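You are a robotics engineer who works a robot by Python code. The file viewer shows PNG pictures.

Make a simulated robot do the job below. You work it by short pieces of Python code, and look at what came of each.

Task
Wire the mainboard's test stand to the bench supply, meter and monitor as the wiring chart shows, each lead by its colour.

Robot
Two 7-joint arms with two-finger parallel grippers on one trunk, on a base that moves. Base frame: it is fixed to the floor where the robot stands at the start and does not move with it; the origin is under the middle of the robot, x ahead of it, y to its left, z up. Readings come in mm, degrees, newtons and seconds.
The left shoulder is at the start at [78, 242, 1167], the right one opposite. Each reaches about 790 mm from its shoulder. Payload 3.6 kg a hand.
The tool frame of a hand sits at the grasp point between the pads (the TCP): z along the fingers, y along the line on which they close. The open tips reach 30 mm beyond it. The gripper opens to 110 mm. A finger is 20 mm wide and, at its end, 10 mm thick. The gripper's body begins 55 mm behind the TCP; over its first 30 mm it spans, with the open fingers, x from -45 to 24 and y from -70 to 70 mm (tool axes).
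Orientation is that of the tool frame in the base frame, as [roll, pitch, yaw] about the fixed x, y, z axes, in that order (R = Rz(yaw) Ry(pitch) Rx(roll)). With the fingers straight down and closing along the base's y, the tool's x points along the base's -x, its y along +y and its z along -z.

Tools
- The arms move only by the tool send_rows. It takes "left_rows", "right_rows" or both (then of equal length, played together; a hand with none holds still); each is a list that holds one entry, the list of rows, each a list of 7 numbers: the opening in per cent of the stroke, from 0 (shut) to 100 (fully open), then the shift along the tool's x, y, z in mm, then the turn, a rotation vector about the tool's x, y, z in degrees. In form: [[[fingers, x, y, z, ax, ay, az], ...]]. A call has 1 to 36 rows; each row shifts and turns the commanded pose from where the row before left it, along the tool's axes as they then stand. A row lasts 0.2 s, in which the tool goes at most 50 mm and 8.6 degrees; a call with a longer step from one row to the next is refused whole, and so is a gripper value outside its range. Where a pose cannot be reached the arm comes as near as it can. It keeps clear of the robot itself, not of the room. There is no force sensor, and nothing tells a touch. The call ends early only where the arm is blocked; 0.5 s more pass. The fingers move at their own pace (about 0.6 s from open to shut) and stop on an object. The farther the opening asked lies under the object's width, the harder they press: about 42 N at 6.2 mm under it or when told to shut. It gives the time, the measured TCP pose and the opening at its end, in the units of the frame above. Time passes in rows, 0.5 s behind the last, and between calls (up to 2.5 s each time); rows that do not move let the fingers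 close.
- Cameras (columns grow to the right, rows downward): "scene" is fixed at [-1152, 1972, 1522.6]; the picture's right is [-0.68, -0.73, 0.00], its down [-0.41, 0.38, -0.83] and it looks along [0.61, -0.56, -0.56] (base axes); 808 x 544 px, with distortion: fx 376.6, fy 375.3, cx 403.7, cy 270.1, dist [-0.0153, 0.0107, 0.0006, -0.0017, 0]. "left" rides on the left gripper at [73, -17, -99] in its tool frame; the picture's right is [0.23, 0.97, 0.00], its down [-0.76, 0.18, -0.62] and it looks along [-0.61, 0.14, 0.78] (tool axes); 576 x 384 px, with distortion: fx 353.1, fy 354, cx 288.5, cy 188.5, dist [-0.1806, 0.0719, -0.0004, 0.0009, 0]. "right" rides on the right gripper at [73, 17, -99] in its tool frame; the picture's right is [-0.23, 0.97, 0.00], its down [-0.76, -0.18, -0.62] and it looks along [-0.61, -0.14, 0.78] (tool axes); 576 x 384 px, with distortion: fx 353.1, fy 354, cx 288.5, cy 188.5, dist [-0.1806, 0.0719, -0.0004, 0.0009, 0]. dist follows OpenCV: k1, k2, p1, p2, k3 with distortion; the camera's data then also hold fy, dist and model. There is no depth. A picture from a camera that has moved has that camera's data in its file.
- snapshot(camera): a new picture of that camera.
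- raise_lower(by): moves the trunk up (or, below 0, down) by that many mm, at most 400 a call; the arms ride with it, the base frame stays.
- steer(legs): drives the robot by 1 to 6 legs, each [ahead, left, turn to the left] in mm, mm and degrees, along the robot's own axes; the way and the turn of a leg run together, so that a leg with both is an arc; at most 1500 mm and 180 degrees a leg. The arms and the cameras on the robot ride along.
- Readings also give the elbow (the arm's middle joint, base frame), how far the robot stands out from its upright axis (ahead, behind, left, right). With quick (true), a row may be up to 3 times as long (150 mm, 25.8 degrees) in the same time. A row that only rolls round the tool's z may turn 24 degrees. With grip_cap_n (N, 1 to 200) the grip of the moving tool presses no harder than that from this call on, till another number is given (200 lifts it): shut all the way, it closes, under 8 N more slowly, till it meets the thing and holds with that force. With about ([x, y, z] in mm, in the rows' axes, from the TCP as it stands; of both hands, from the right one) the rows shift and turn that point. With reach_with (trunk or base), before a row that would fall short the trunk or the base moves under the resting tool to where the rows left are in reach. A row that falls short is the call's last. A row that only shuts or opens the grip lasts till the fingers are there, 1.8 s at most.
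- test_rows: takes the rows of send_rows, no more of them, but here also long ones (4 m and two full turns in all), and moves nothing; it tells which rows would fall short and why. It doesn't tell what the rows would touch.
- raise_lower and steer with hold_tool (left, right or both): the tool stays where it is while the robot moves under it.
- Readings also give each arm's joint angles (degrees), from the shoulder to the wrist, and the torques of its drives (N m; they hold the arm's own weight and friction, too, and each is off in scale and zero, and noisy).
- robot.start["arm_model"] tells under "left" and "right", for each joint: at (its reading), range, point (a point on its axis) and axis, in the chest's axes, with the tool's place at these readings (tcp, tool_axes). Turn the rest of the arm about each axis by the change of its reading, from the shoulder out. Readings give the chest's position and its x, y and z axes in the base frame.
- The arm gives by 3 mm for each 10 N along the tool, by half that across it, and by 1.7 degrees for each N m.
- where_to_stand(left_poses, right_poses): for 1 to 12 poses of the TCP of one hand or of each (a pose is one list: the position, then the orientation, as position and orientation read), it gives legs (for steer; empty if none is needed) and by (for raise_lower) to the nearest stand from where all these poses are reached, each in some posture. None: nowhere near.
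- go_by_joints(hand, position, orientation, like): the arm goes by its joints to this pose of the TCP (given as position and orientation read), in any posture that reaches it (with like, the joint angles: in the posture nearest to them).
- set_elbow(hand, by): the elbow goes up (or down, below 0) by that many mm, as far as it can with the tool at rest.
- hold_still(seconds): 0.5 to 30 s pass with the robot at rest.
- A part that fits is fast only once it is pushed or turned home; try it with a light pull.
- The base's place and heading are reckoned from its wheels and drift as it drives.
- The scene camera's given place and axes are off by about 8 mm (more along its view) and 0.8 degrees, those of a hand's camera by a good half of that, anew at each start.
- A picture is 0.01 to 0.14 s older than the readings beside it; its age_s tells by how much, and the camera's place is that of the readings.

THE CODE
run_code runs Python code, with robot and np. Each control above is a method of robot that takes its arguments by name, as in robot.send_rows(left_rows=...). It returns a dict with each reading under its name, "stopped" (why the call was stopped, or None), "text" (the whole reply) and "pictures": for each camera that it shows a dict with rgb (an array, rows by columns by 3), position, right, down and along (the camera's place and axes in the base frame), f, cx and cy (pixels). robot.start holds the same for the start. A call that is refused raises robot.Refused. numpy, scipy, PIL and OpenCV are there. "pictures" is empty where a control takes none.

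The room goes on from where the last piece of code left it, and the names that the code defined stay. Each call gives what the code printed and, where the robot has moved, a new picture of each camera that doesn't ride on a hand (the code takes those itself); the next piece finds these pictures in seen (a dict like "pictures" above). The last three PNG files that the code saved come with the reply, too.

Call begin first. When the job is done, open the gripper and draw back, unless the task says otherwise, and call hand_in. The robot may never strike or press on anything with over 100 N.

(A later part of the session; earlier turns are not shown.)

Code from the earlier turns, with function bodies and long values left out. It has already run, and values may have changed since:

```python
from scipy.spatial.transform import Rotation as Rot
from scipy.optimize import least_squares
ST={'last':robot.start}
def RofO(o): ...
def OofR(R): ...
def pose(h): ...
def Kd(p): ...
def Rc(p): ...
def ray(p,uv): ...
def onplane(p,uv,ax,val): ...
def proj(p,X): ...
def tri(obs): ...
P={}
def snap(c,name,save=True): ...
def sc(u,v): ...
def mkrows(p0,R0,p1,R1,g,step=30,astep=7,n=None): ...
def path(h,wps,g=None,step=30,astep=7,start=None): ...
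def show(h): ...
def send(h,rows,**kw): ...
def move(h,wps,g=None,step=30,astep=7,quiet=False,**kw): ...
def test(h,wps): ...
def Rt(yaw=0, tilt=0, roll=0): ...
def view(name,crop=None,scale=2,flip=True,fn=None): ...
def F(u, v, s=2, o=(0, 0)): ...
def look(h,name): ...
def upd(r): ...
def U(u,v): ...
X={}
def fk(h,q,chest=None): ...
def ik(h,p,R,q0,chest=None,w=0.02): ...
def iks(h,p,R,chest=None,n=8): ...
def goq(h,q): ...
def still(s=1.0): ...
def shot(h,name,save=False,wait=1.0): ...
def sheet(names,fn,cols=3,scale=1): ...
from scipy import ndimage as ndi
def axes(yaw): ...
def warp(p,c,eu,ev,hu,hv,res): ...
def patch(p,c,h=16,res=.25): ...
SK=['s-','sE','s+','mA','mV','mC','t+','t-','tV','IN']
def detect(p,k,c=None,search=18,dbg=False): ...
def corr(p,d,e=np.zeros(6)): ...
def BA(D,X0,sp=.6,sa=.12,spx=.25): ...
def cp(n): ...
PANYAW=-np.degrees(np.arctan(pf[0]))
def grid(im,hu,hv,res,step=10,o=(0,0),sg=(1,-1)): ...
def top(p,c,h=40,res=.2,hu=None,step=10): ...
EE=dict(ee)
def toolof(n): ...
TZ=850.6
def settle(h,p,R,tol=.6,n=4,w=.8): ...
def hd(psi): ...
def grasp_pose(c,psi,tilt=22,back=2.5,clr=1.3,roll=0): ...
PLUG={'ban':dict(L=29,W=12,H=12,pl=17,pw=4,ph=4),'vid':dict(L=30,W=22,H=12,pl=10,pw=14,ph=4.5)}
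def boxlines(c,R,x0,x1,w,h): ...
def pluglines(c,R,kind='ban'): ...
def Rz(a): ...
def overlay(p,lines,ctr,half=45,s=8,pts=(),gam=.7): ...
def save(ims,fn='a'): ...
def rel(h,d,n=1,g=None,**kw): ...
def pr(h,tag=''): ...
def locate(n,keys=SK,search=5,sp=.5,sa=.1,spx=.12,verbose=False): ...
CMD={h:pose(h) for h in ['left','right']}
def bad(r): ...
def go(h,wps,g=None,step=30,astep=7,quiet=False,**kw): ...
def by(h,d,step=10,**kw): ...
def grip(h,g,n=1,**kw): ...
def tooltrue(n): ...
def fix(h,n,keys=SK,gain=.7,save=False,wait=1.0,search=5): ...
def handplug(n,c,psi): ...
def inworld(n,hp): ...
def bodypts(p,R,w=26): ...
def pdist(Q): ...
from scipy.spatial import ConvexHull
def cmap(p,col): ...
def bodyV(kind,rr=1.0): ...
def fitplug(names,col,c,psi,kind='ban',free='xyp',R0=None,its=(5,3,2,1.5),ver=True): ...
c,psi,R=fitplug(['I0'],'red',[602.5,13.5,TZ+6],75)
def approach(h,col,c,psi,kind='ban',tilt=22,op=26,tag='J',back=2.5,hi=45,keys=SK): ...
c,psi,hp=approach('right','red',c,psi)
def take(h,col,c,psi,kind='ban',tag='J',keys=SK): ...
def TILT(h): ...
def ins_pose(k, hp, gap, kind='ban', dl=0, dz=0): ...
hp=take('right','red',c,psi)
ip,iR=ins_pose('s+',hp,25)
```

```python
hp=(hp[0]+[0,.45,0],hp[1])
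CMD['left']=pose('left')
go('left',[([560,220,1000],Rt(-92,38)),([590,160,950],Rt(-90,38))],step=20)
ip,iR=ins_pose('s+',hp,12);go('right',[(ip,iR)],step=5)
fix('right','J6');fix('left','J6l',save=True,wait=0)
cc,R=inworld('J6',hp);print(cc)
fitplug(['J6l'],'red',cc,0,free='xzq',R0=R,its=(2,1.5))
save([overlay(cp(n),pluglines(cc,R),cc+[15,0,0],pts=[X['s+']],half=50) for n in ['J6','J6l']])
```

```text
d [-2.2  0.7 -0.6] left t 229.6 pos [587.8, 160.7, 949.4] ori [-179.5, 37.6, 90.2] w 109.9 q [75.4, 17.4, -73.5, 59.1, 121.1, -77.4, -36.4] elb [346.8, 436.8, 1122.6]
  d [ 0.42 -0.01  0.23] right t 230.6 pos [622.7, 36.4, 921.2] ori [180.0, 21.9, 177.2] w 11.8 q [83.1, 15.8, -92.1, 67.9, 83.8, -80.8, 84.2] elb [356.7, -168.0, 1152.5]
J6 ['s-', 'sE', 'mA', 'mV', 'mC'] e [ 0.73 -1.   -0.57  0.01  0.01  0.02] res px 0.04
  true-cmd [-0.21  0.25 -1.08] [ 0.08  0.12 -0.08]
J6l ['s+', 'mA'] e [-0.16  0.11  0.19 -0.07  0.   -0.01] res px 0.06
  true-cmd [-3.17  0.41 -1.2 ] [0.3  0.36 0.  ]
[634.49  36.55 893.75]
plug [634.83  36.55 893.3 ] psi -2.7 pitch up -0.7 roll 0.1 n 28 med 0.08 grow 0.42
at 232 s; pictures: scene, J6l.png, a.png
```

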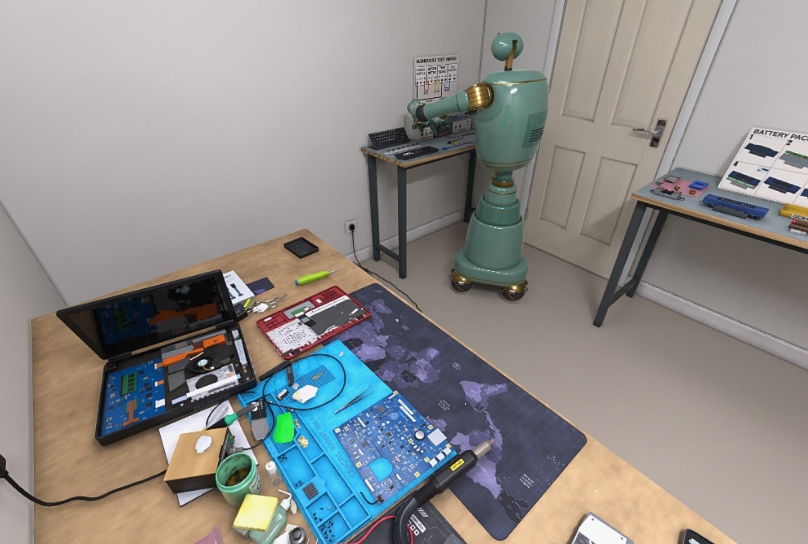

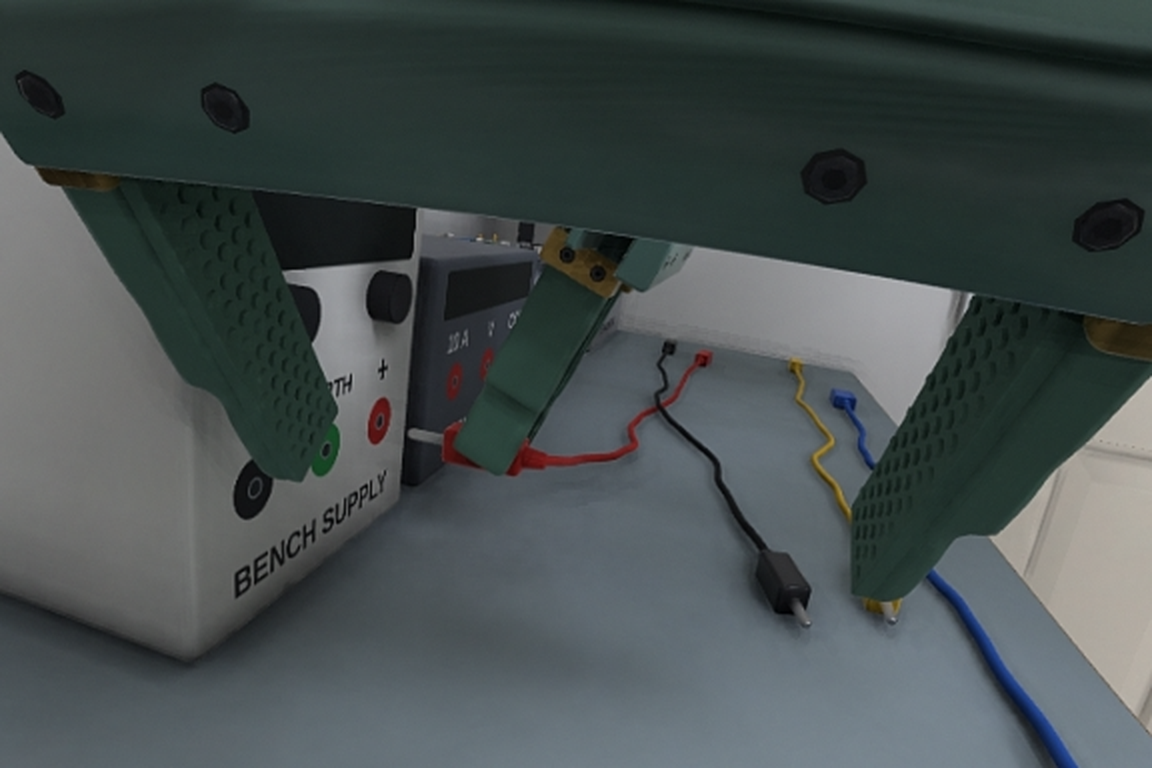

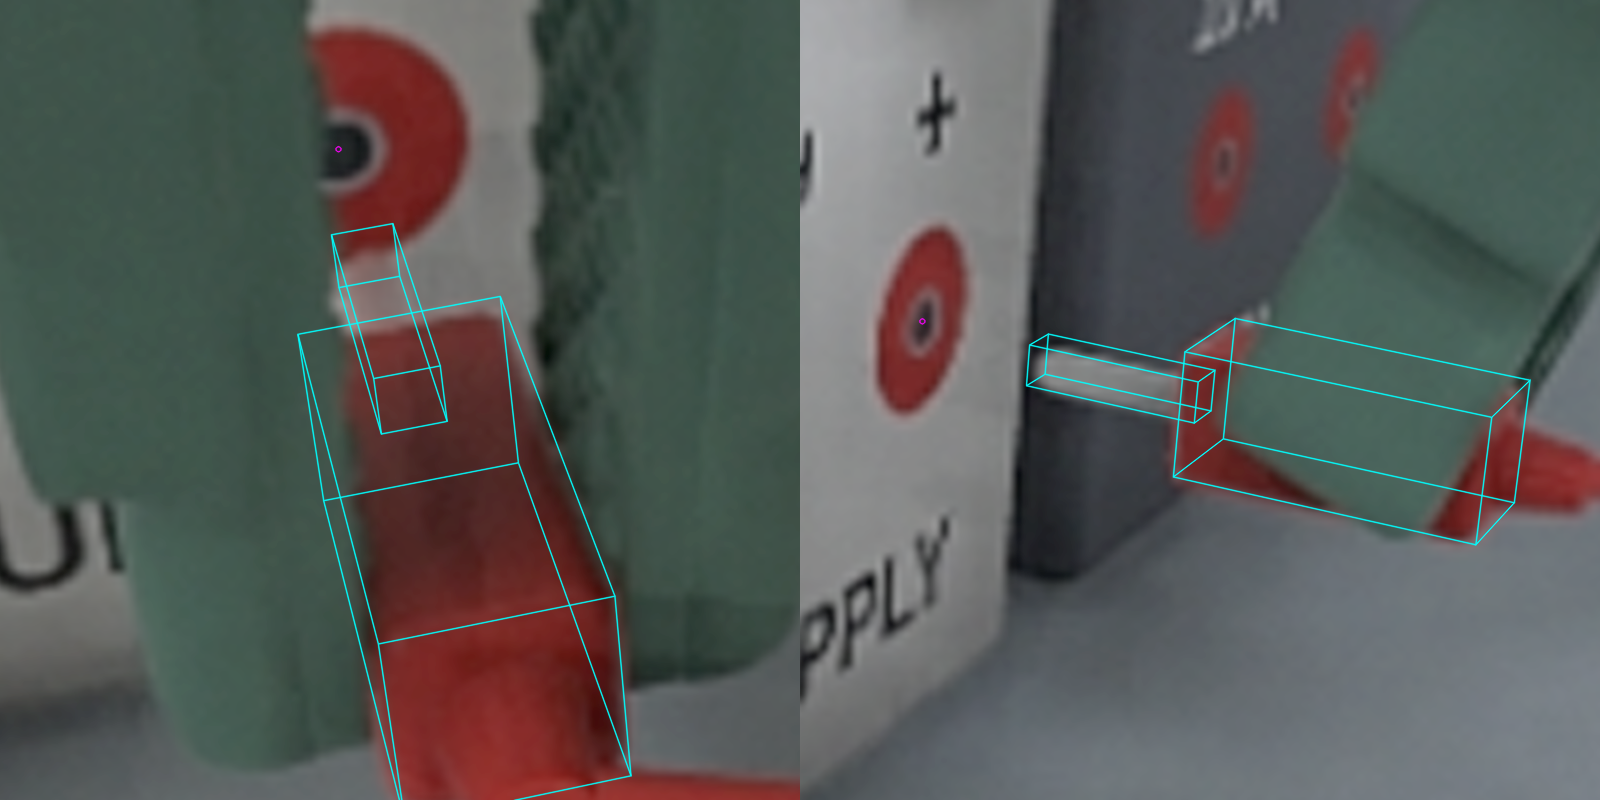

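```python
def check(tag,k,hp,kind='ban',gain=.8,left=True,h='right',keys=None,half=50):
    o='left' if h=='right' else 'right'
    fix(h,tag,keys or [q for q in SK if q!=k and q not in USED],gain=gain)
    cc,R=inworld(tag,hp);g=PLUG[kind];tip=cc+R[:,0]*(g['L']/2+g['pl']);n,l,u=axes(PANYAW);d=tip-X[k]
    cmd=CMD[h][0]+CMD[h][1]@(hp[0]+hp[1][:,0]*(g['L']/2+g['pl']))-X[k]
    print('tip depth %.2f left %.2f up %.2f | cmd %.2f %.2f %.2f'%(d@n,d@l,d@u,cmd@n,cmd@l,cmd@u));pr(h)
    ns=[tag]
    if left:
        shot(o,tag+'l',False,0);EE[tag+'l']=EE.get(LREF[0],np.zeros(6));P[tag+'l'].update({a:P[LREF[0]][a] for a in('position','right','down','along')})
        locate(tag+'l',[q for q in SK if q!=k and q not in USED],search=4,sp=.8) if RELOC else None
        ns.append(tag+'l')
    save([overlay(cp(n),pluglines(cc,R,kind),cc+R[:,0]*15,pts=[X[k]],half=half) for n in ns])
    return d@n,d@l,d@u
USED=[];LREF=['J6l'];RELOC=False
hp=(hp[0]+Rt(0,22).T@[0,0,-.3],hp[1])
ip,iR=ins_pose('s+',hp,1.5);go('right',[(ip,iR)],step=3)
check('J7','s+',hp)
```

```text
d [1.23 0.27 0.33] right t 232.7 pos [634.0, 36.2, 921.6] ori [-179.9, 21.8, 177.1] w 11.8 q [83.1, 14.4, -91.3, 63.8, 84.3, -80.0, 81.1] elb [360.5, -161.2, 1153.5]
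J7 ['s-', 'sE', 'mA', 'mV', 'mC'] e [-0.42 -1.09  0.03 -0.07  0.01  0.07] res px 0.04
  true-cmd [ 0.57 -0.73 -0.39] [ 0.07  0.19 -0.11]
tip depth -0.99 left -0.76 up -0.53 | cmd -1.06 -0.59 -0.38
 233.7 [633.8, 36.4, 921.6] [-179.9, 21.9, 177.1] w 11.8 chest [40.3, 131.0, 1227.3] tq [19.46, 0.66, 5.33, 0.01, -0.26, -0.01, 0.11]
at 234 s; pictures: scene, a.png
```

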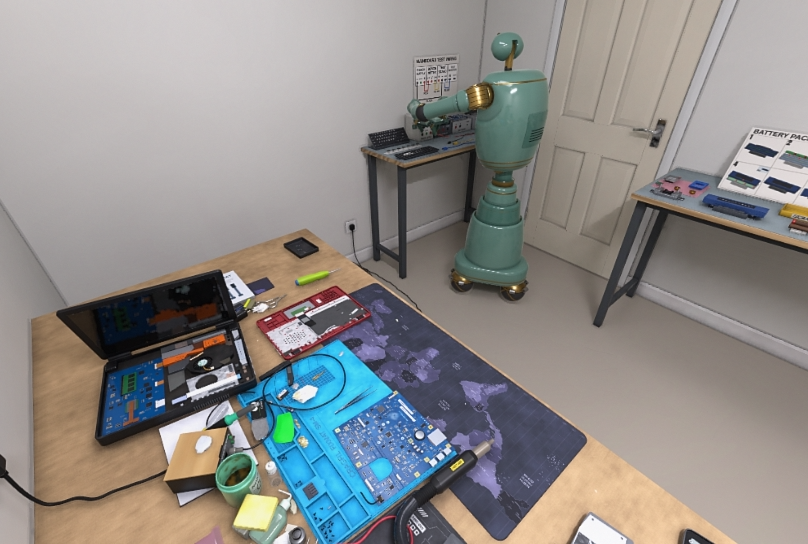

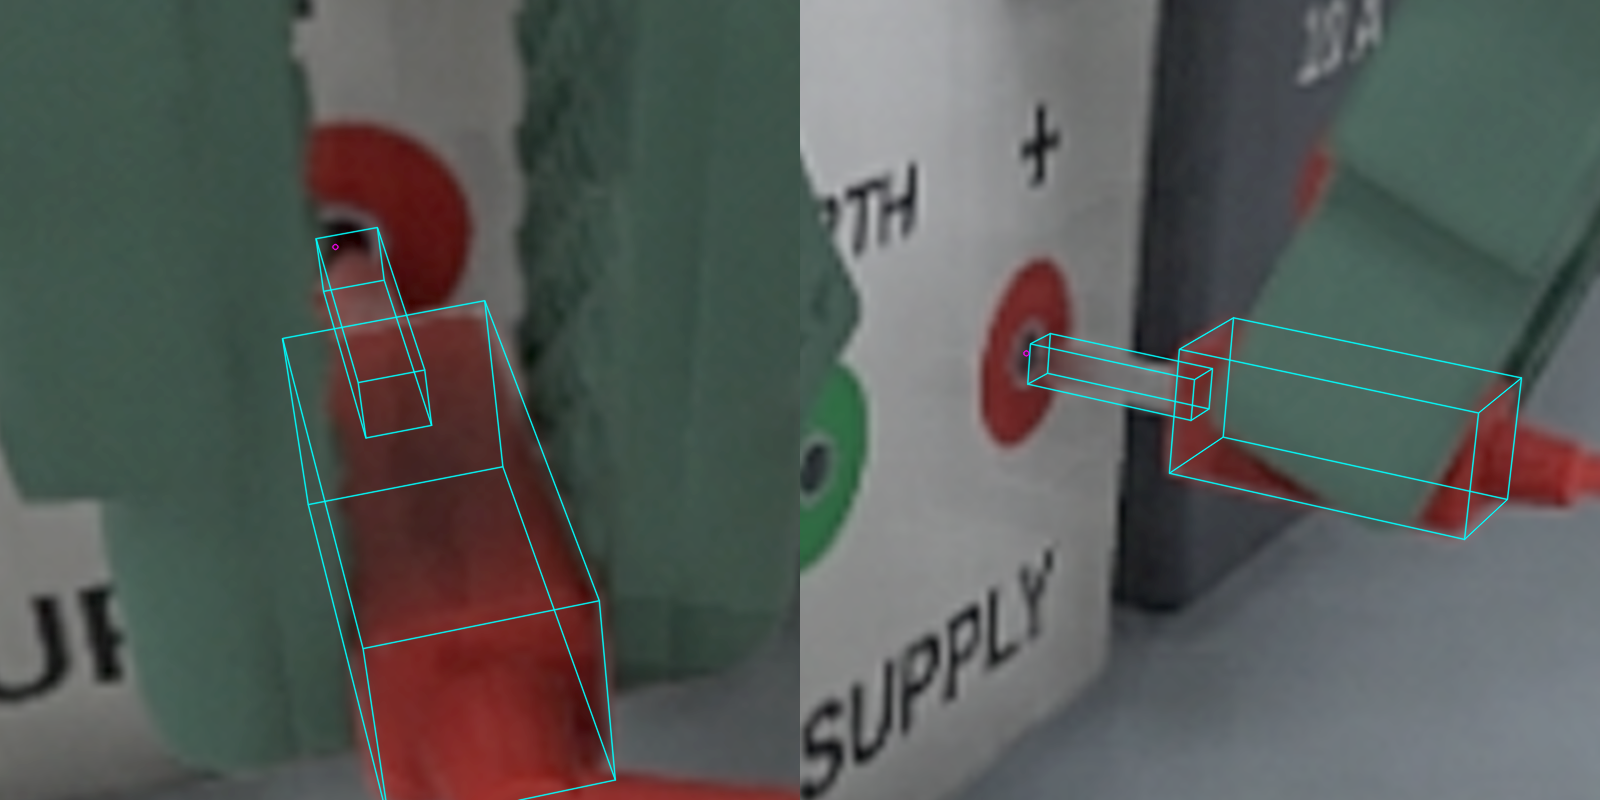

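```python
ip,iR=ins_pose('s+',hp,1.0,dl=.1,dz=.1);go('right',[(ip,iR)],step=.4)
ip,iR=ins_pose('s+',hp,-6,dl=.1,dz=.1);go('right',[(ip,iR)],step=1)
check('J8','s+',hp,gain=0)
```

```text
d [1.53 1.   2.33] right t 234.4 pos [634.8, 37.0, 923.7] ori [-179.9, 21.9, 177.1] w 11.8 q [83.2, 14.2, -91.3, 63.6, 84.4, -80.2, 81.2] elb [360.7, -159.7, 1153.6]
  d [-0.97  0.22  0.93] right t 236.2 pos [639.3, 35.9, 922.3] ori [-179.8, 21.7, 177.7] w 11.8 q [83.1, 13.2, -90.8, 61.0, 84.6, -79.7, 79.0] elb [358.3, -154.8, 1154.8]
J8 ['s-', 'sE', 'mA', 'mV', 'mC'] e [ 1.28 -0.49  0.04  0.01 -0.03  0.03] res px 0.02
  true-cmd [-0.69 -0.13  0.27] [-0.06  0.18  0.22]
tip depth 5.23 left 0.07 up 0.24 | cmd 6.00 0.10 0.10
 237.2 [639.3, 35.8, 922.3] [-179.9, 21.8, 177.7] w 11.8 chest [40.0, 130.9, 1227.4] tq [18.89, 0.67, 4.95, 0.07, -0.23, 0.19, 0.1]
at 237 s; pictures: scene, a.png
```

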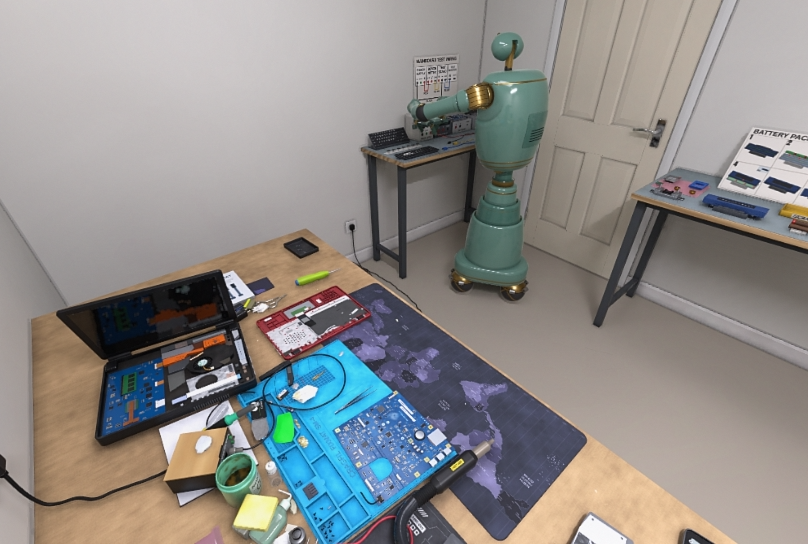

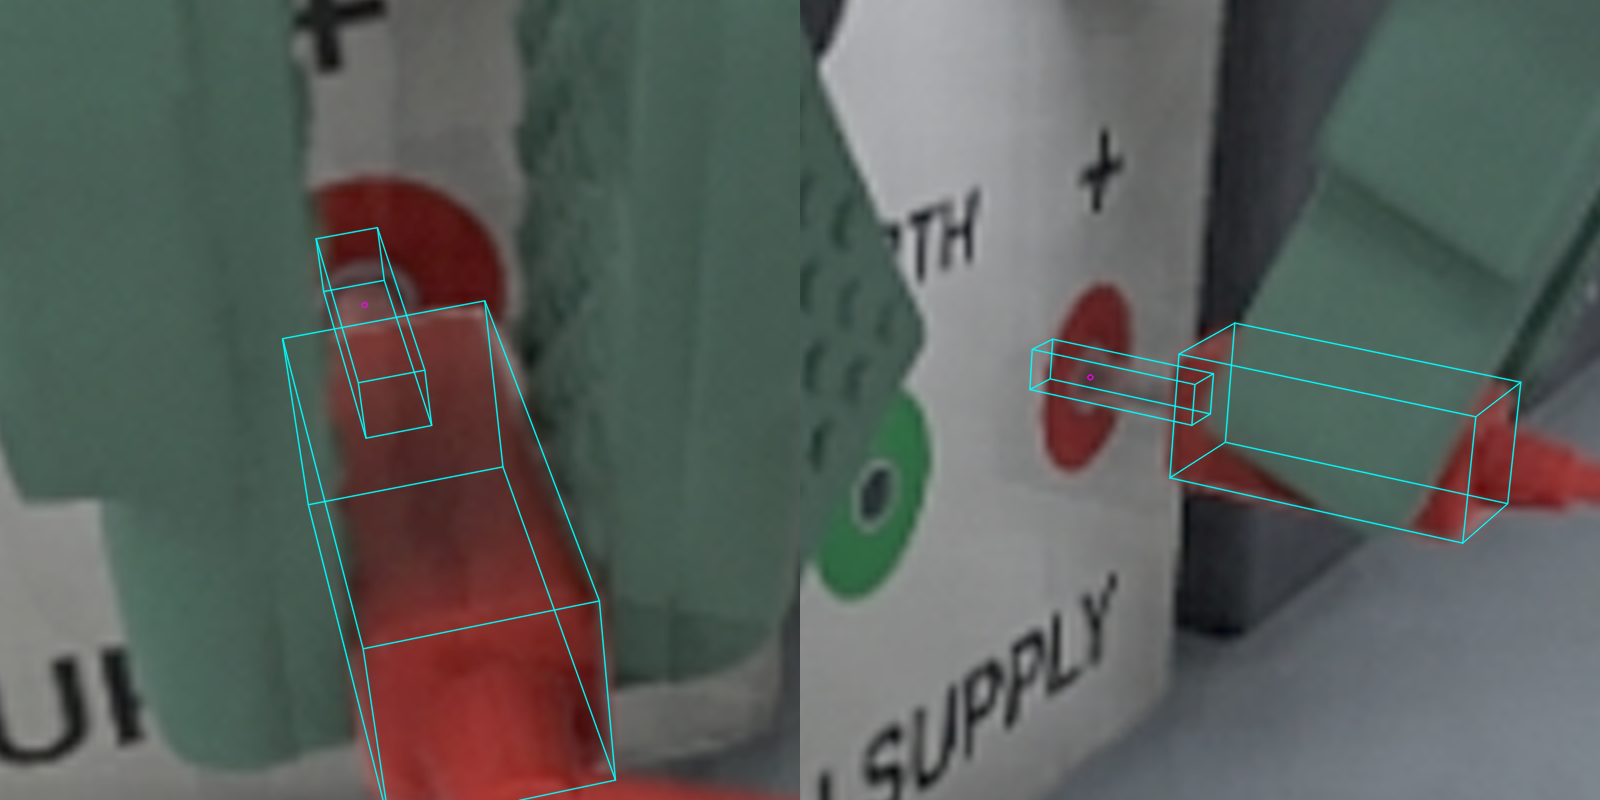

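```python
for d in [11,15,17.5]:
    ip,iR=ins_pose('s+',hp,-d,dl=.1,dz=.1);go('right',[(ip,iR)],step=1,quiet=True)
    r=check('J9','s+',hp,gain=0)
    if d-r[0]>5: break
```

```text
J9 ['s-', 'sE', 'mA', 'mV', 'mC'] e [-0.05 -1.74  0.67 -0.03 -0.02  0.05] res px 0.05
  true-cmd [-1.41  0.08  0.32] [-0.13  0.3   0.06]
tip depth 9.46 left 0.09 up 0.20 | cmd 11.00 0.10 0.10
 239.4 [644.4, 35.9, 922.6] [-179.8, 21.7, 177.5] w 11.8 chest [39.8, 130.4, 1227.4] tq [19.95, -0.05, 5.32, -0.01, -0.43, 0.42, 0.09]
J9 ['s-', 'sE', 'mA', 'mV', 'mC'] e [-0.77 -1.01 -0.24 -0.01  0.03 -0.02] res px 0.05
  true-cmd [-3.34  0.15  0.42] [-0.08  0.39  0.06]
tip depth 11.48 left 0.10 up 0.23 | cmd 15.00 0.10 0.10
 241.8 [646.9, 35.4, 921.9] [-179.9, 21.7, 177.5] w 11.8 chest [38.4, 130.2, 1227.1] tq [21.72, 0.92, 5.64, -1.05, -1.22, 0.66, 0.08]
J9 ['s-', 'sE', 'mA', 'mV', 'mC'] e [-0.72 -0.69  0.59  0.02 -0.01  0.  ] res px 0.06
  true-cmd [-5.04  0.44  0.4 ] [-0.22  0.39 -0.1 ]
tip depth 12.26 left 0.13 up 0.21 | cmd 17.50 0.10 0.10
 243.4 [648.0, 36.4, 922.6] [-179.7, 21.5, 177.3] w 11.8 chest [38.1, 130.0, 1227.1] tq [22.33, -0.25, 6.0, -0.72, -1.33, 1.11, 0.02]
at 243 s; pictures: scene, a.png
```

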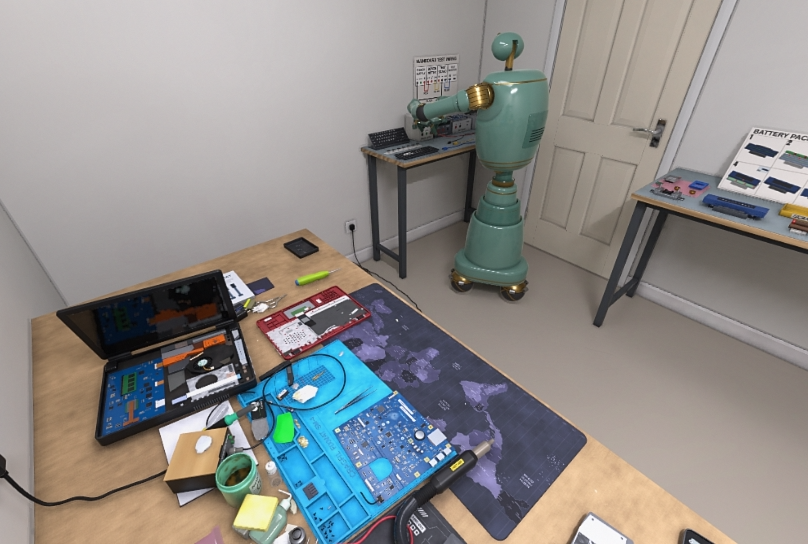

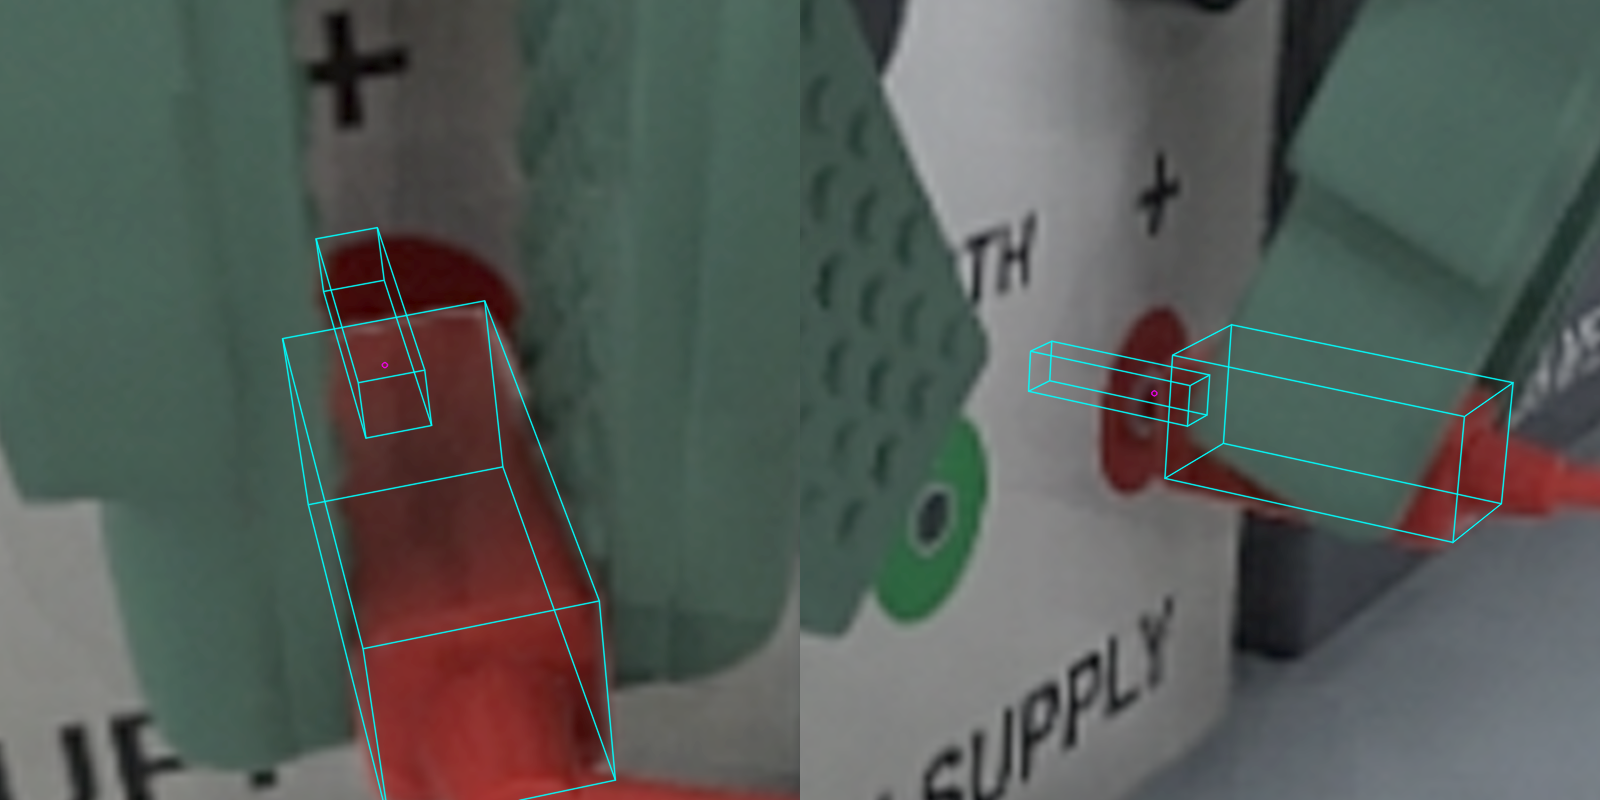

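```python
def force(h,tq0,pt=None):
    r=ST['last'];q=np.array(r[h+'_joint angles']);p,R,_=fk(h,q);off=np.array([-15,0,35.]);J=[]
    for i in range(7):
        q2=q.copy();q2[i]+=.1;p2,R2,_=fk(h,q2);J.append((p2+R2@off-p-R@off)/np.radians(.1)/1000)
    w=np.array([1,1,1,1,2,2,2.]);dt=np.array(r[h+'_joint torques'])-tq0
    return np.linalg.lstsq(np.array(J)*w[:,None],dt*w,rcond=None)[0]
tq0=np.array([19.2,0.66,5.15,0.04,-0.25,0.1,0.1]);RELOC=True
print(force('right',tq0))
for d in [19.5,21.5,23.5]:
    ip,iR=ins_pose('s+',hp,-d,dl=.1,dz=.1);go('right',[(ip,iR)],step=1,quiet=True)
    r=check('J9','s+',hp,gain=0);f=force('right',tq0);print('F',f)
    if f[0]>22 or r[0]>16.5: break
```

```text
[10.23  3.16 -0.72]
J9 ['s-', 'sE', 'mA', 'mV', 'mC'] e [-0.54 -0.57 -0.65 -0.    0.04  0.03] res px 0.02
  true-cmd [-3.22  0.26  0.32] [-0.12  0.28 -0.05]
tip depth 16.14 left 0.11 up 0.21 | cmd 19.50 0.10 0.10
 245.3 [650.6, 35.4, 924.1] [-179.8, 21.9, 177.3] w 11.8 chest [38.5, 130.1, 1227.1] tq [21.49, 0.07, 5.5, -0.55, -1.0, 0.83, 0.05]
F [ 7.36  2.11 -0.59]
J9 ['s-', 'sE', 'mA', 'mV', 'mC'] e [-0.69 -0.66 -0.19 -0.05  0.03  0.06] res px 0.03
  true-cmd [-5.09  0.27  0.45] [-0.08  0.51  0.05]
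tip depth 16.17 left 0.12 up 0.16 | cmd 21.50 0.10 0.10
 246.9 [650.8, 35.3, 924.3] [-179.9, 21.6, 177.4] w 11.8 chest [38.4, 130.6, 1227.4] tq [23.09, 0.83, 5.84, -1.49, -1.69, 1.04, 0.06]
F [12.08  1.87 -0.55]
J9 ['s-', 'sE', 'mA', 'mV', 'mC'] e [ 0.3  -0.92  0.15  0.11 -0.02  0.  ] res px 0.05
  true-cmd [-7.01  0.55  0.51] [-0.24  0.65 -0.1 ]
tip depth 16.18 left 0.12 up 0.12 | cmd 23.50 0.10 0.10
 248.9 [650.8, 35.5, 924.3] [-179.7, 21.4, 177.4] w 11.8 chest [37.4, 130.3, 1227.5] tq [24.03, 0.23, 6.22, -1.91, -2.16, 1.75, 0.03]
F [18.53  4.07 -2.54]
at 249 s; pictures: scene, a.png
```

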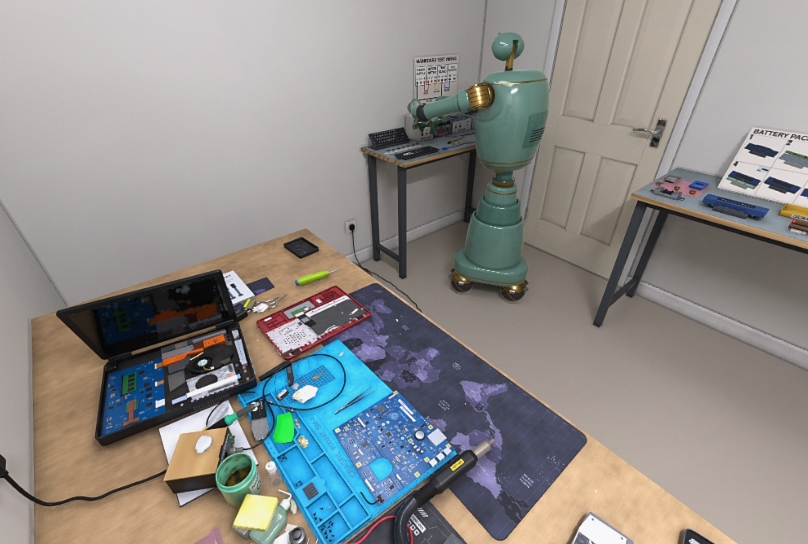

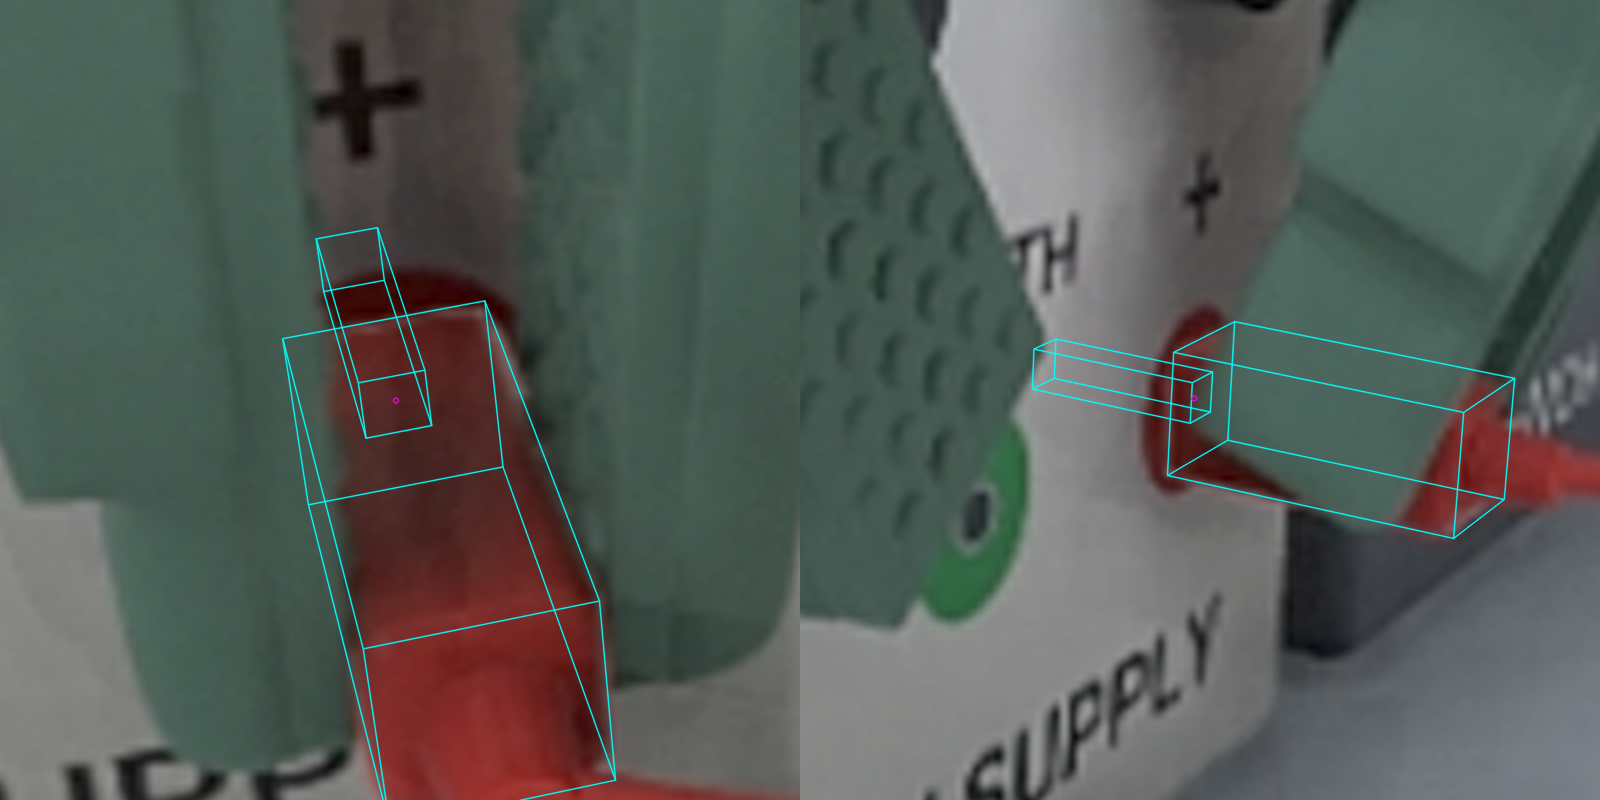

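```python
for d in [16.5,14.7,18.5,16.8]:
    ip,iR=ins_pose('s+',hp,-d,dl=.1,dz=.1);go('right',[(ip,iR)],step=1.5,quiet=True)
    if d<15 or d==16.8: r=check('J9','s+',hp,gain=0);print('F',force('right',tq0))
grip('right',22);USED.append('s+')
n_,l_,u_=axes(PANYAW)
by('right',-8*n_+22*u_,step=6);by('right',-40*n_+25*u_,step=12)
fix('right','K0',[q for q in SK if q not in USED],save=True);fix('left','K0l',[q for q in SK if q not in USED],save=True,wait=0)
def seat(names,k,col,kind='ban'):
    g=PLUG[kind];c0=X[k]-n_*(g['L']/2+.8)
    c,psi,R=fitplug(names,col,c0,PANYAW,kind,free='xyz' if len(names)>1 else 'xy',its=(3,2,1.5));d=c-X[k];print(k,'gap %.2f left %.2f up %.2f'%(-(d@n_)-g['L']/2,d@l_,d@u_))
    return [overlay(cp(n),pluglines(c0,Rz(PANYAW),kind)[:12],c0,half=35) for n in names]
save(seat(['K0','K0l'],'s+','red'))
```

```text
J9 ['s-', 'sE', 'mA', 'mV', 'mC'] e [-0.43 -0.98 -0.47  0.03  0.03  0.08] res px 0.06
  true-cmd [ 1.25 -0.05 -0.18] [-0.09 -0.45  0.06]
tip depth 16.16 left 0.12 up 0.27 | cmd 14.70 0.10 0.10
 251.9 [650.3, 35.3, 923.7] [-179.9, 22.4, 177.5] w 11.8 chest [40.8, 130.9, 1227.7] tq [17.23, -0.65, 4.2, 0.9, 0.63, -0.02, 0.1]
F [-4.46  0.78 -1.11]
J9 ['s-', 'sE', 'mA', 'mV', 'mC'] e [-0.24 -0.22  0.64  0.01 -0.02  0.1 ] res px 0.05
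  true-cmd [-0.73  0.12 -0.05] [-0.15 -0.22 -0.01]
tip depth 16.17 left 0.12 up 0.22 | cmd 16.80 0.10 0.10
 254.4 [650.4, 35.3, 923.8] [-179.8, 22.2, 177.4] w 11.8 chest [40.0, 130.6, 1227.1] tq [18.38, -0.99, 4.73, 0.78, 0.24, 0.37, 0.05]
F [-0.96  2.02 -1.11]
grip 23.7
  d [1.14 2.85 0.33] right t 256.3 pos [644.2, 38.4, 943.7] ori [-179.8, 22.2, 177.4] w 23.7 q [85.7, 13.3, -91.5, 61.8, 86.9, -81.1, 79.8] elb [364.6, -155.8, 1166.1]
  d [-1.6   2.31  1.33] right t 257.5 pos [601.5, 39.7, 969.7] ori [-179.9, 22.3, 177.4] w 23.7 q [88.5, 19.5, -92.5, 78.5, 88.7, -87.7, 91.9] elb [360.7, -185.8, 1181.6]
K0 ['s-', 'mA', 'mV', 'mC', 't+'] e [-0.16 -0.75 -0.72 -0.06  0.04  0.05] res px 0.05
  true-cmd [-0.7   2.22 -0.66] [-0.17 -0.14 -0.03]
K0l ['mA'] e [ 0.04  0.03 -0.04  0.    0.    0.  ] res px 0.0
  true-cmd [0.07 1.08 0.16] [-0.04 -0.05 -0.03]
plug [664.99  35.1  894.91] psi -2.6 pitch up 0.0 roll 0.0 n 122 med 0.17 grow 0.6
s+ gap -1.26 left 0.20 up 0.06
at 259 s; pictures: scene, K0.png, K0l.png, a.png
```

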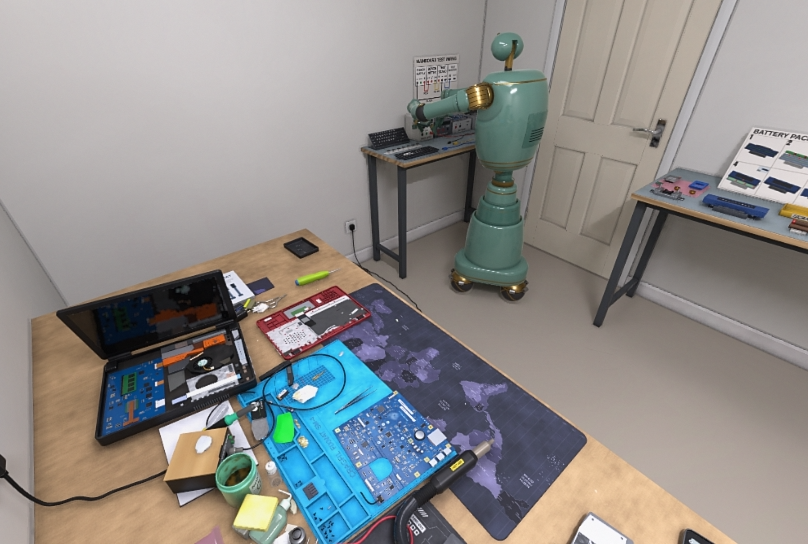

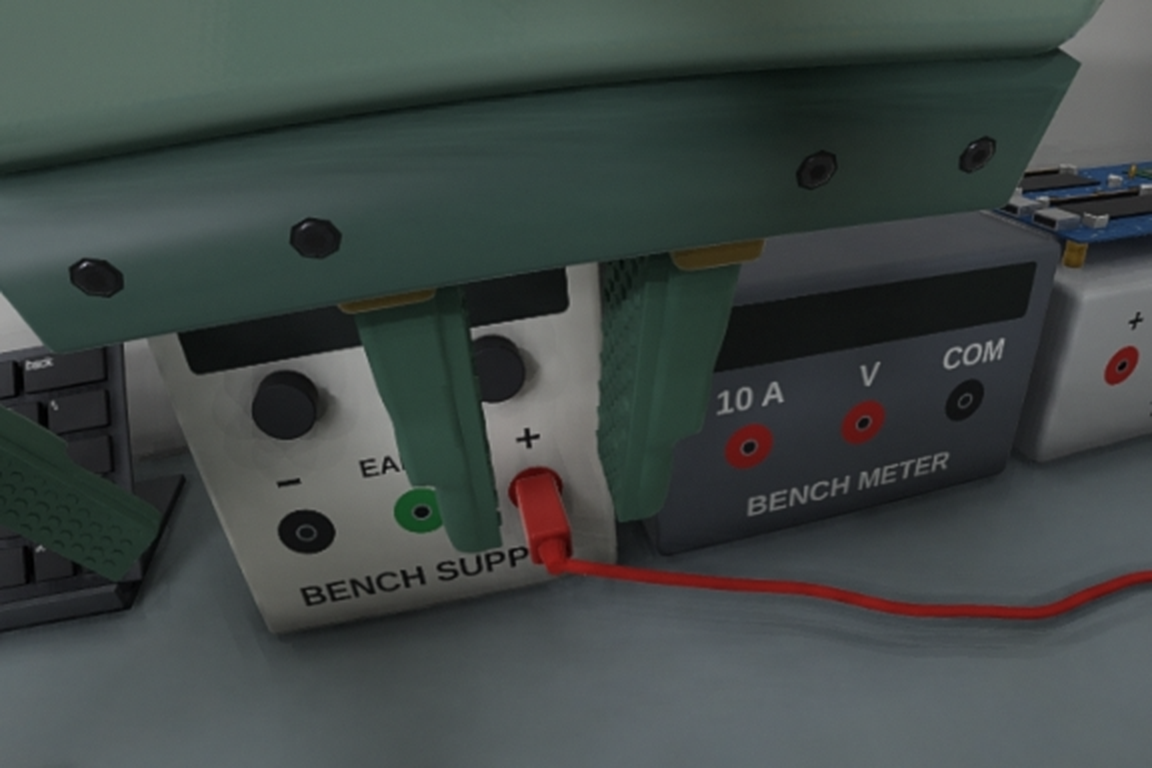

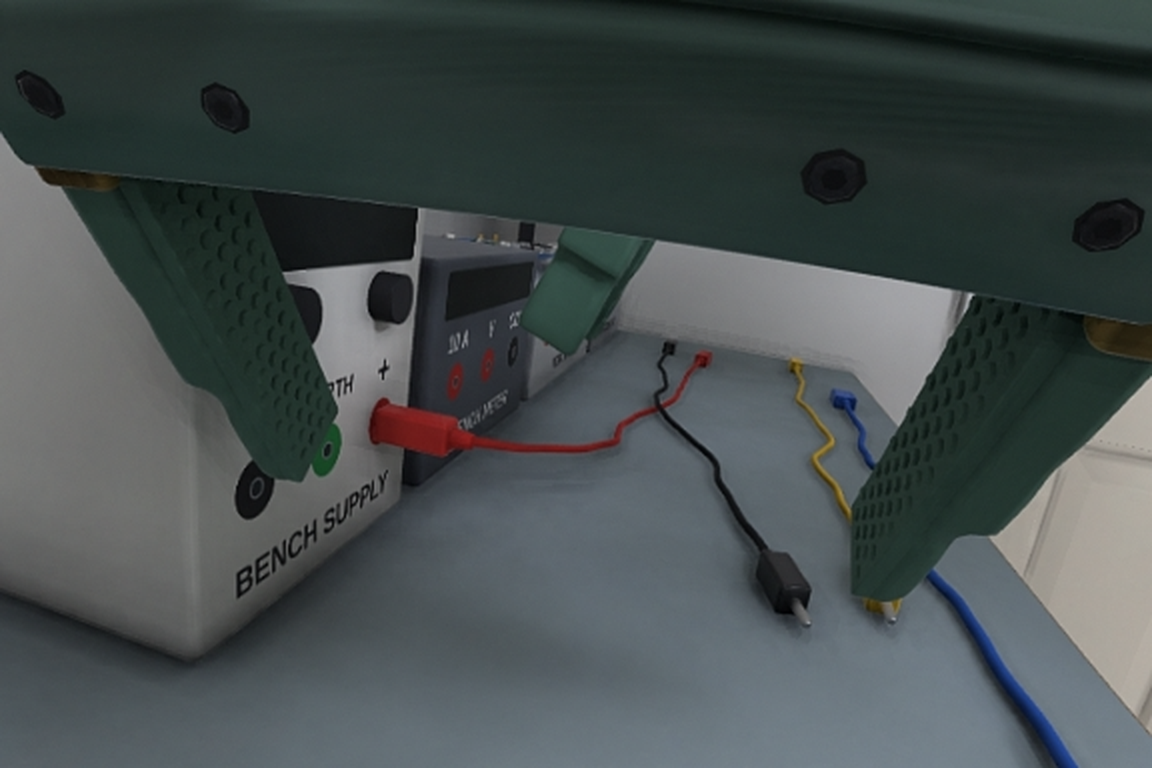

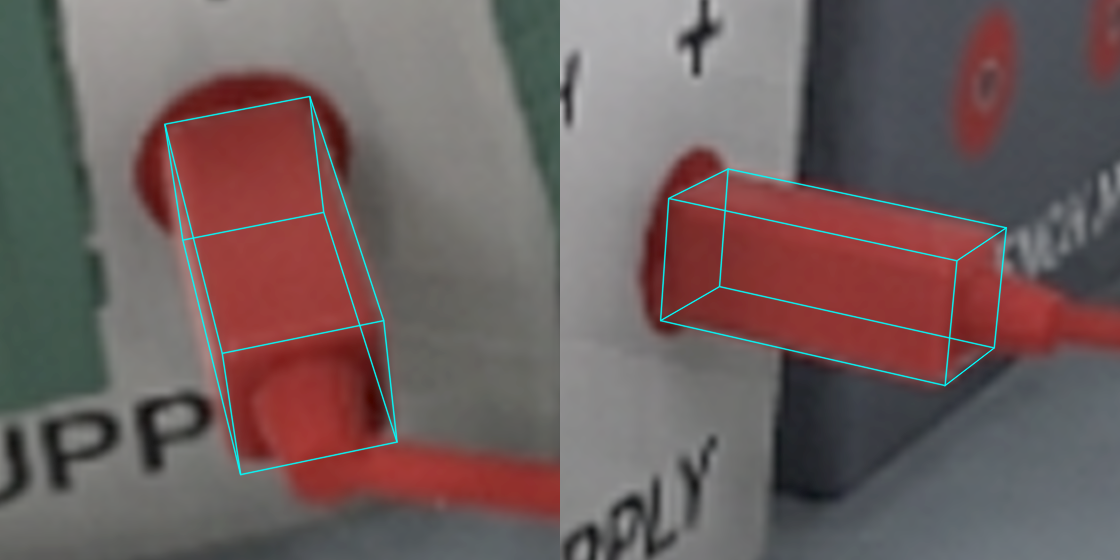

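```python
def free(): return [q for q in SK if q not in USED]
go('left',[([560,270,990],Rt(-90,38))],step=20)
go('right',[([540,0,975],Rt(60,22)),([520,0,950],Rt(100,22))],g=26)
fix('right','K1',free(),save=True)
c,psi,R=fitplug(['K1'],'black',[517,21,TZ+6],100)
save([overlay(cp('K1'),pluglines(c,R),c)])
```

```text
d [0.8 0.7 3.3] left t 260.2 pos [560.8, 270.7, 993.3] ori [179.9, 38.2, 89.9] w 109.9 q [76.3, 37.2, -71.4, 76.9, 128.5, -83.0, -34.5] elb [312.0, 538.5, 1142.8]
  d [-0.5 -0.   0.2] right t 263.7 pos [519.5, -0.0, 950.2] ori [179.8, 22.1, -79.9] w 28.6 q [78.3, 34.8, -79.6, 84.3, 119.3, -89.2, -28.2] elb [318.7, -267.1, 1141.9]
K1 ['s-', 'sE'] e [ 0.06 -0.61 -0.13 -0.03  0.    0.01] res px 0.07
  true-cmd [ 0.21  0.06 -0.24] [ 0.12  0.04 -0.08]
plug [516.55  20.5  856.6 ] psi 101.0 pitch up 0.0 roll 0.0 n 55 med 0.16 grow 0.19
at 265 s; pictures: scene, K1.png, a.png
```

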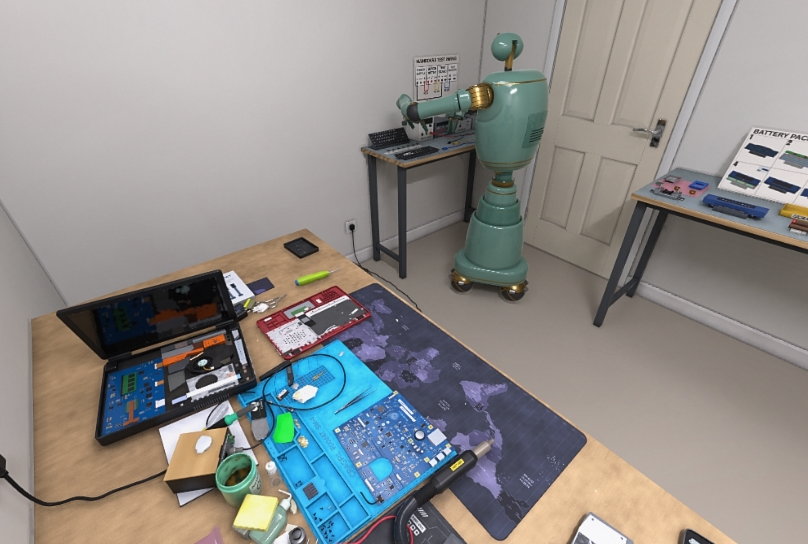

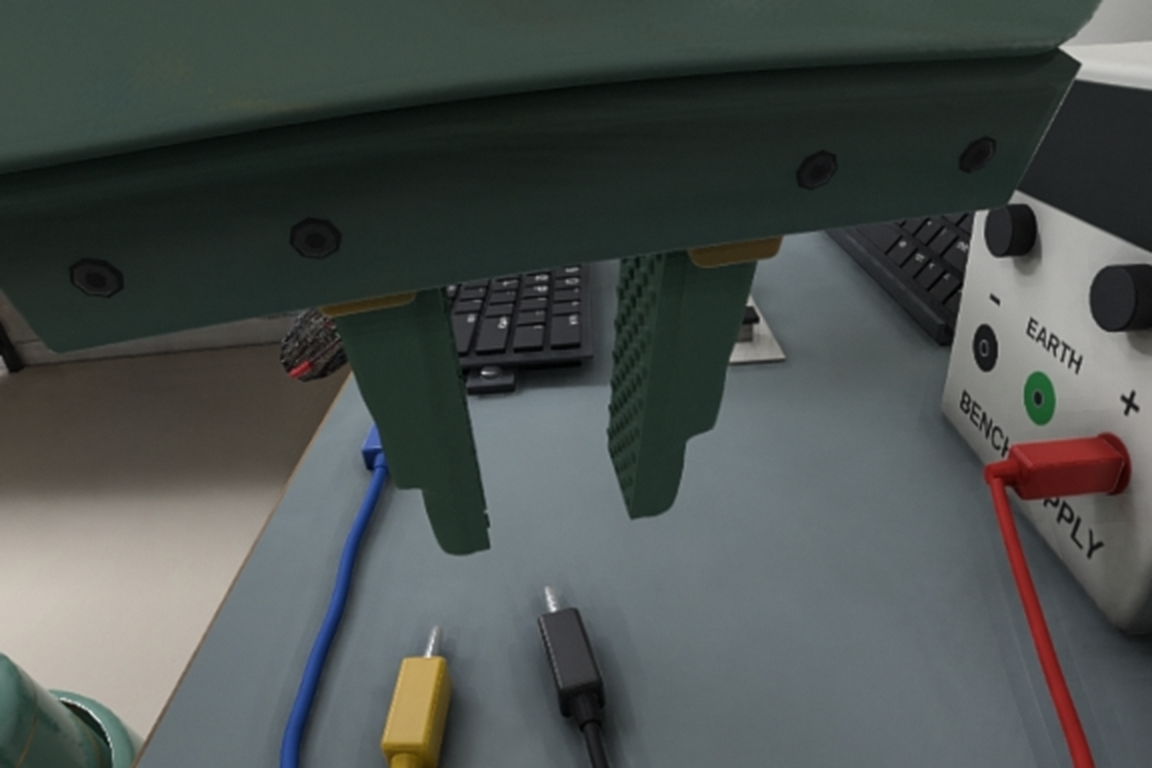

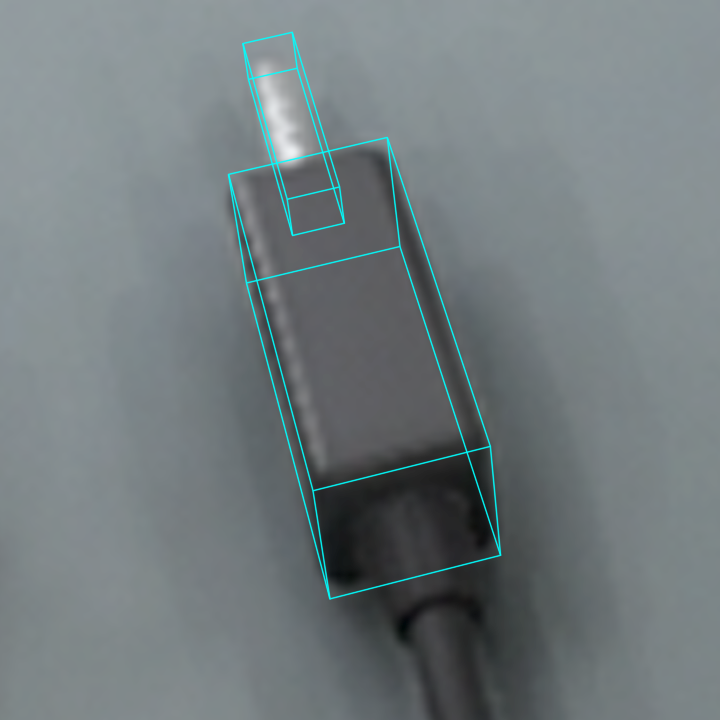

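```python
_gp=grasp_pose
def grasp_pose(c,psi,tilt=22,back=2.5,clr=.9,roll=0): return _gp(c,psi,tilt,back,clr,roll)
c,psi,hp=approach('right','black',c,psi,tag='K',keys=free())
if hp[0][2]>30.3: by('right',[0,0,-(hp[0][2]-29.6)*.8],step=2)
hp=take('right','black',c,psi,tag='K',keys=free());hp=(hp[0]+[0,.45,0],hp[1])
ip,iR=ins_pose('s-',hp,12)
test('right',[([540,70,925],Rt(45,22)),(ip-25*n_,iR),(ip+40*n_,iR)])
save([overlay(cp(n),pluglines(*inworld(n,hp)),inworld(n,hp)[0]) for n in ['K4']])
```

```text
panel clearance 90.0
  d [0.12 0.29 1.04] right t 266.0 pos [519.3, 7.3, 904.1] ori [179.8, 22.2, -78.8] w 28.6 q [73.3, 32.1, -79.6, 79.8, 114.8, -85.6, -33.6] elb [320.4, -255.2, 1118.3]
K0 ['s-', 'sE'] e [ 0.04  0.1   0.93  0.09 -0.04 -0.01] res px 0.07
  true-cmd [ 0.22 -1.88  0.81] [0.04 0.12 0.12]
plug [515.4   20.42 856.6 ] psi 101.6 pitch up 0.0 roll 0.0 n 56 med 0.14 grow -0.08
K1 ['s-'] e [ 0.48 -0.17  0.62  0.03 -0.03 -0.03] res px 0.01
  true-cmd [1.78 1.05 0.05] [0.12 0.14 0.14]
plug [516.82  20.98 856.6 ] psi 101.8 pitch up 0.0 roll 0.0 n 44 med 0.13 grow -0.05
  d [ 0.97  1.07 -0.86] right t 270.0 pos [520.6, 8.6, 882.2] ori [179.8, 22.2, -78.3] w 28.6 q [71.1, 30.6, -79.5, 77.1, 113.0, -84.0, -36.3] elb [316.9, -245.6, 1104.5]
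K2 ['s-'] e [ 0.61 -0.33  0.32  0.01 -0.02 -0.05] res px 0.01
  true-cmd [ 1.2   1.8  -0.83] [ 0.02  0.19 -0.07]
plug [516.6   21.13 856.6 ] psi 101.5 pitch up 0.0 roll 0.0 n 48 med 0.11 grow -0.07
in hand [-1.87  1.66 28.43]
K3 ['s-'] e [ 0.6  -0.32  0.31  0.01 -0.02 -0.05] res px 0.01
  true-cmd [ 0.9   1.38 -0.63] [ 0.02  0.16 -0.06]
plug [516.57  21.11 856.6 ] psi 101.4 pitch up 0.0 roll 0.0 n 47 med 0.13 grow -0.01
in hand [-1.85  1.69 28.42]
grip 11.9
 273.1 [519.3, 8.7, 883.5] [-179.9, 21.7, -78.2] w 11.9 chest [39.9, 130.6, 1227.1] tq [17.15, 1.72, 5.8, 1.11, 0.26, 0.15, 0.13]
  d [ 0.12 -1.61  1.25] right t 274.5 pos [520.2, 6.6, 914.0] ori [179.9, 21.9, -78.0] w 11.9 q [74.9, 32.6, -80.7, 81.0, 116.0, -86.0, -33.1] elb [317.4, -255.7, 1128.6]
K4 ['s-', 'sE'] e [-0.08 -0.16  0.29  0.02 -0.01  0.02] res px 0.03
  true-cmd [-1.4  -1.37  0.59] [-0.11 -0.12  0.14]
every row is in reach
at 275 s; pictures: scene, K2.png, a.png
```

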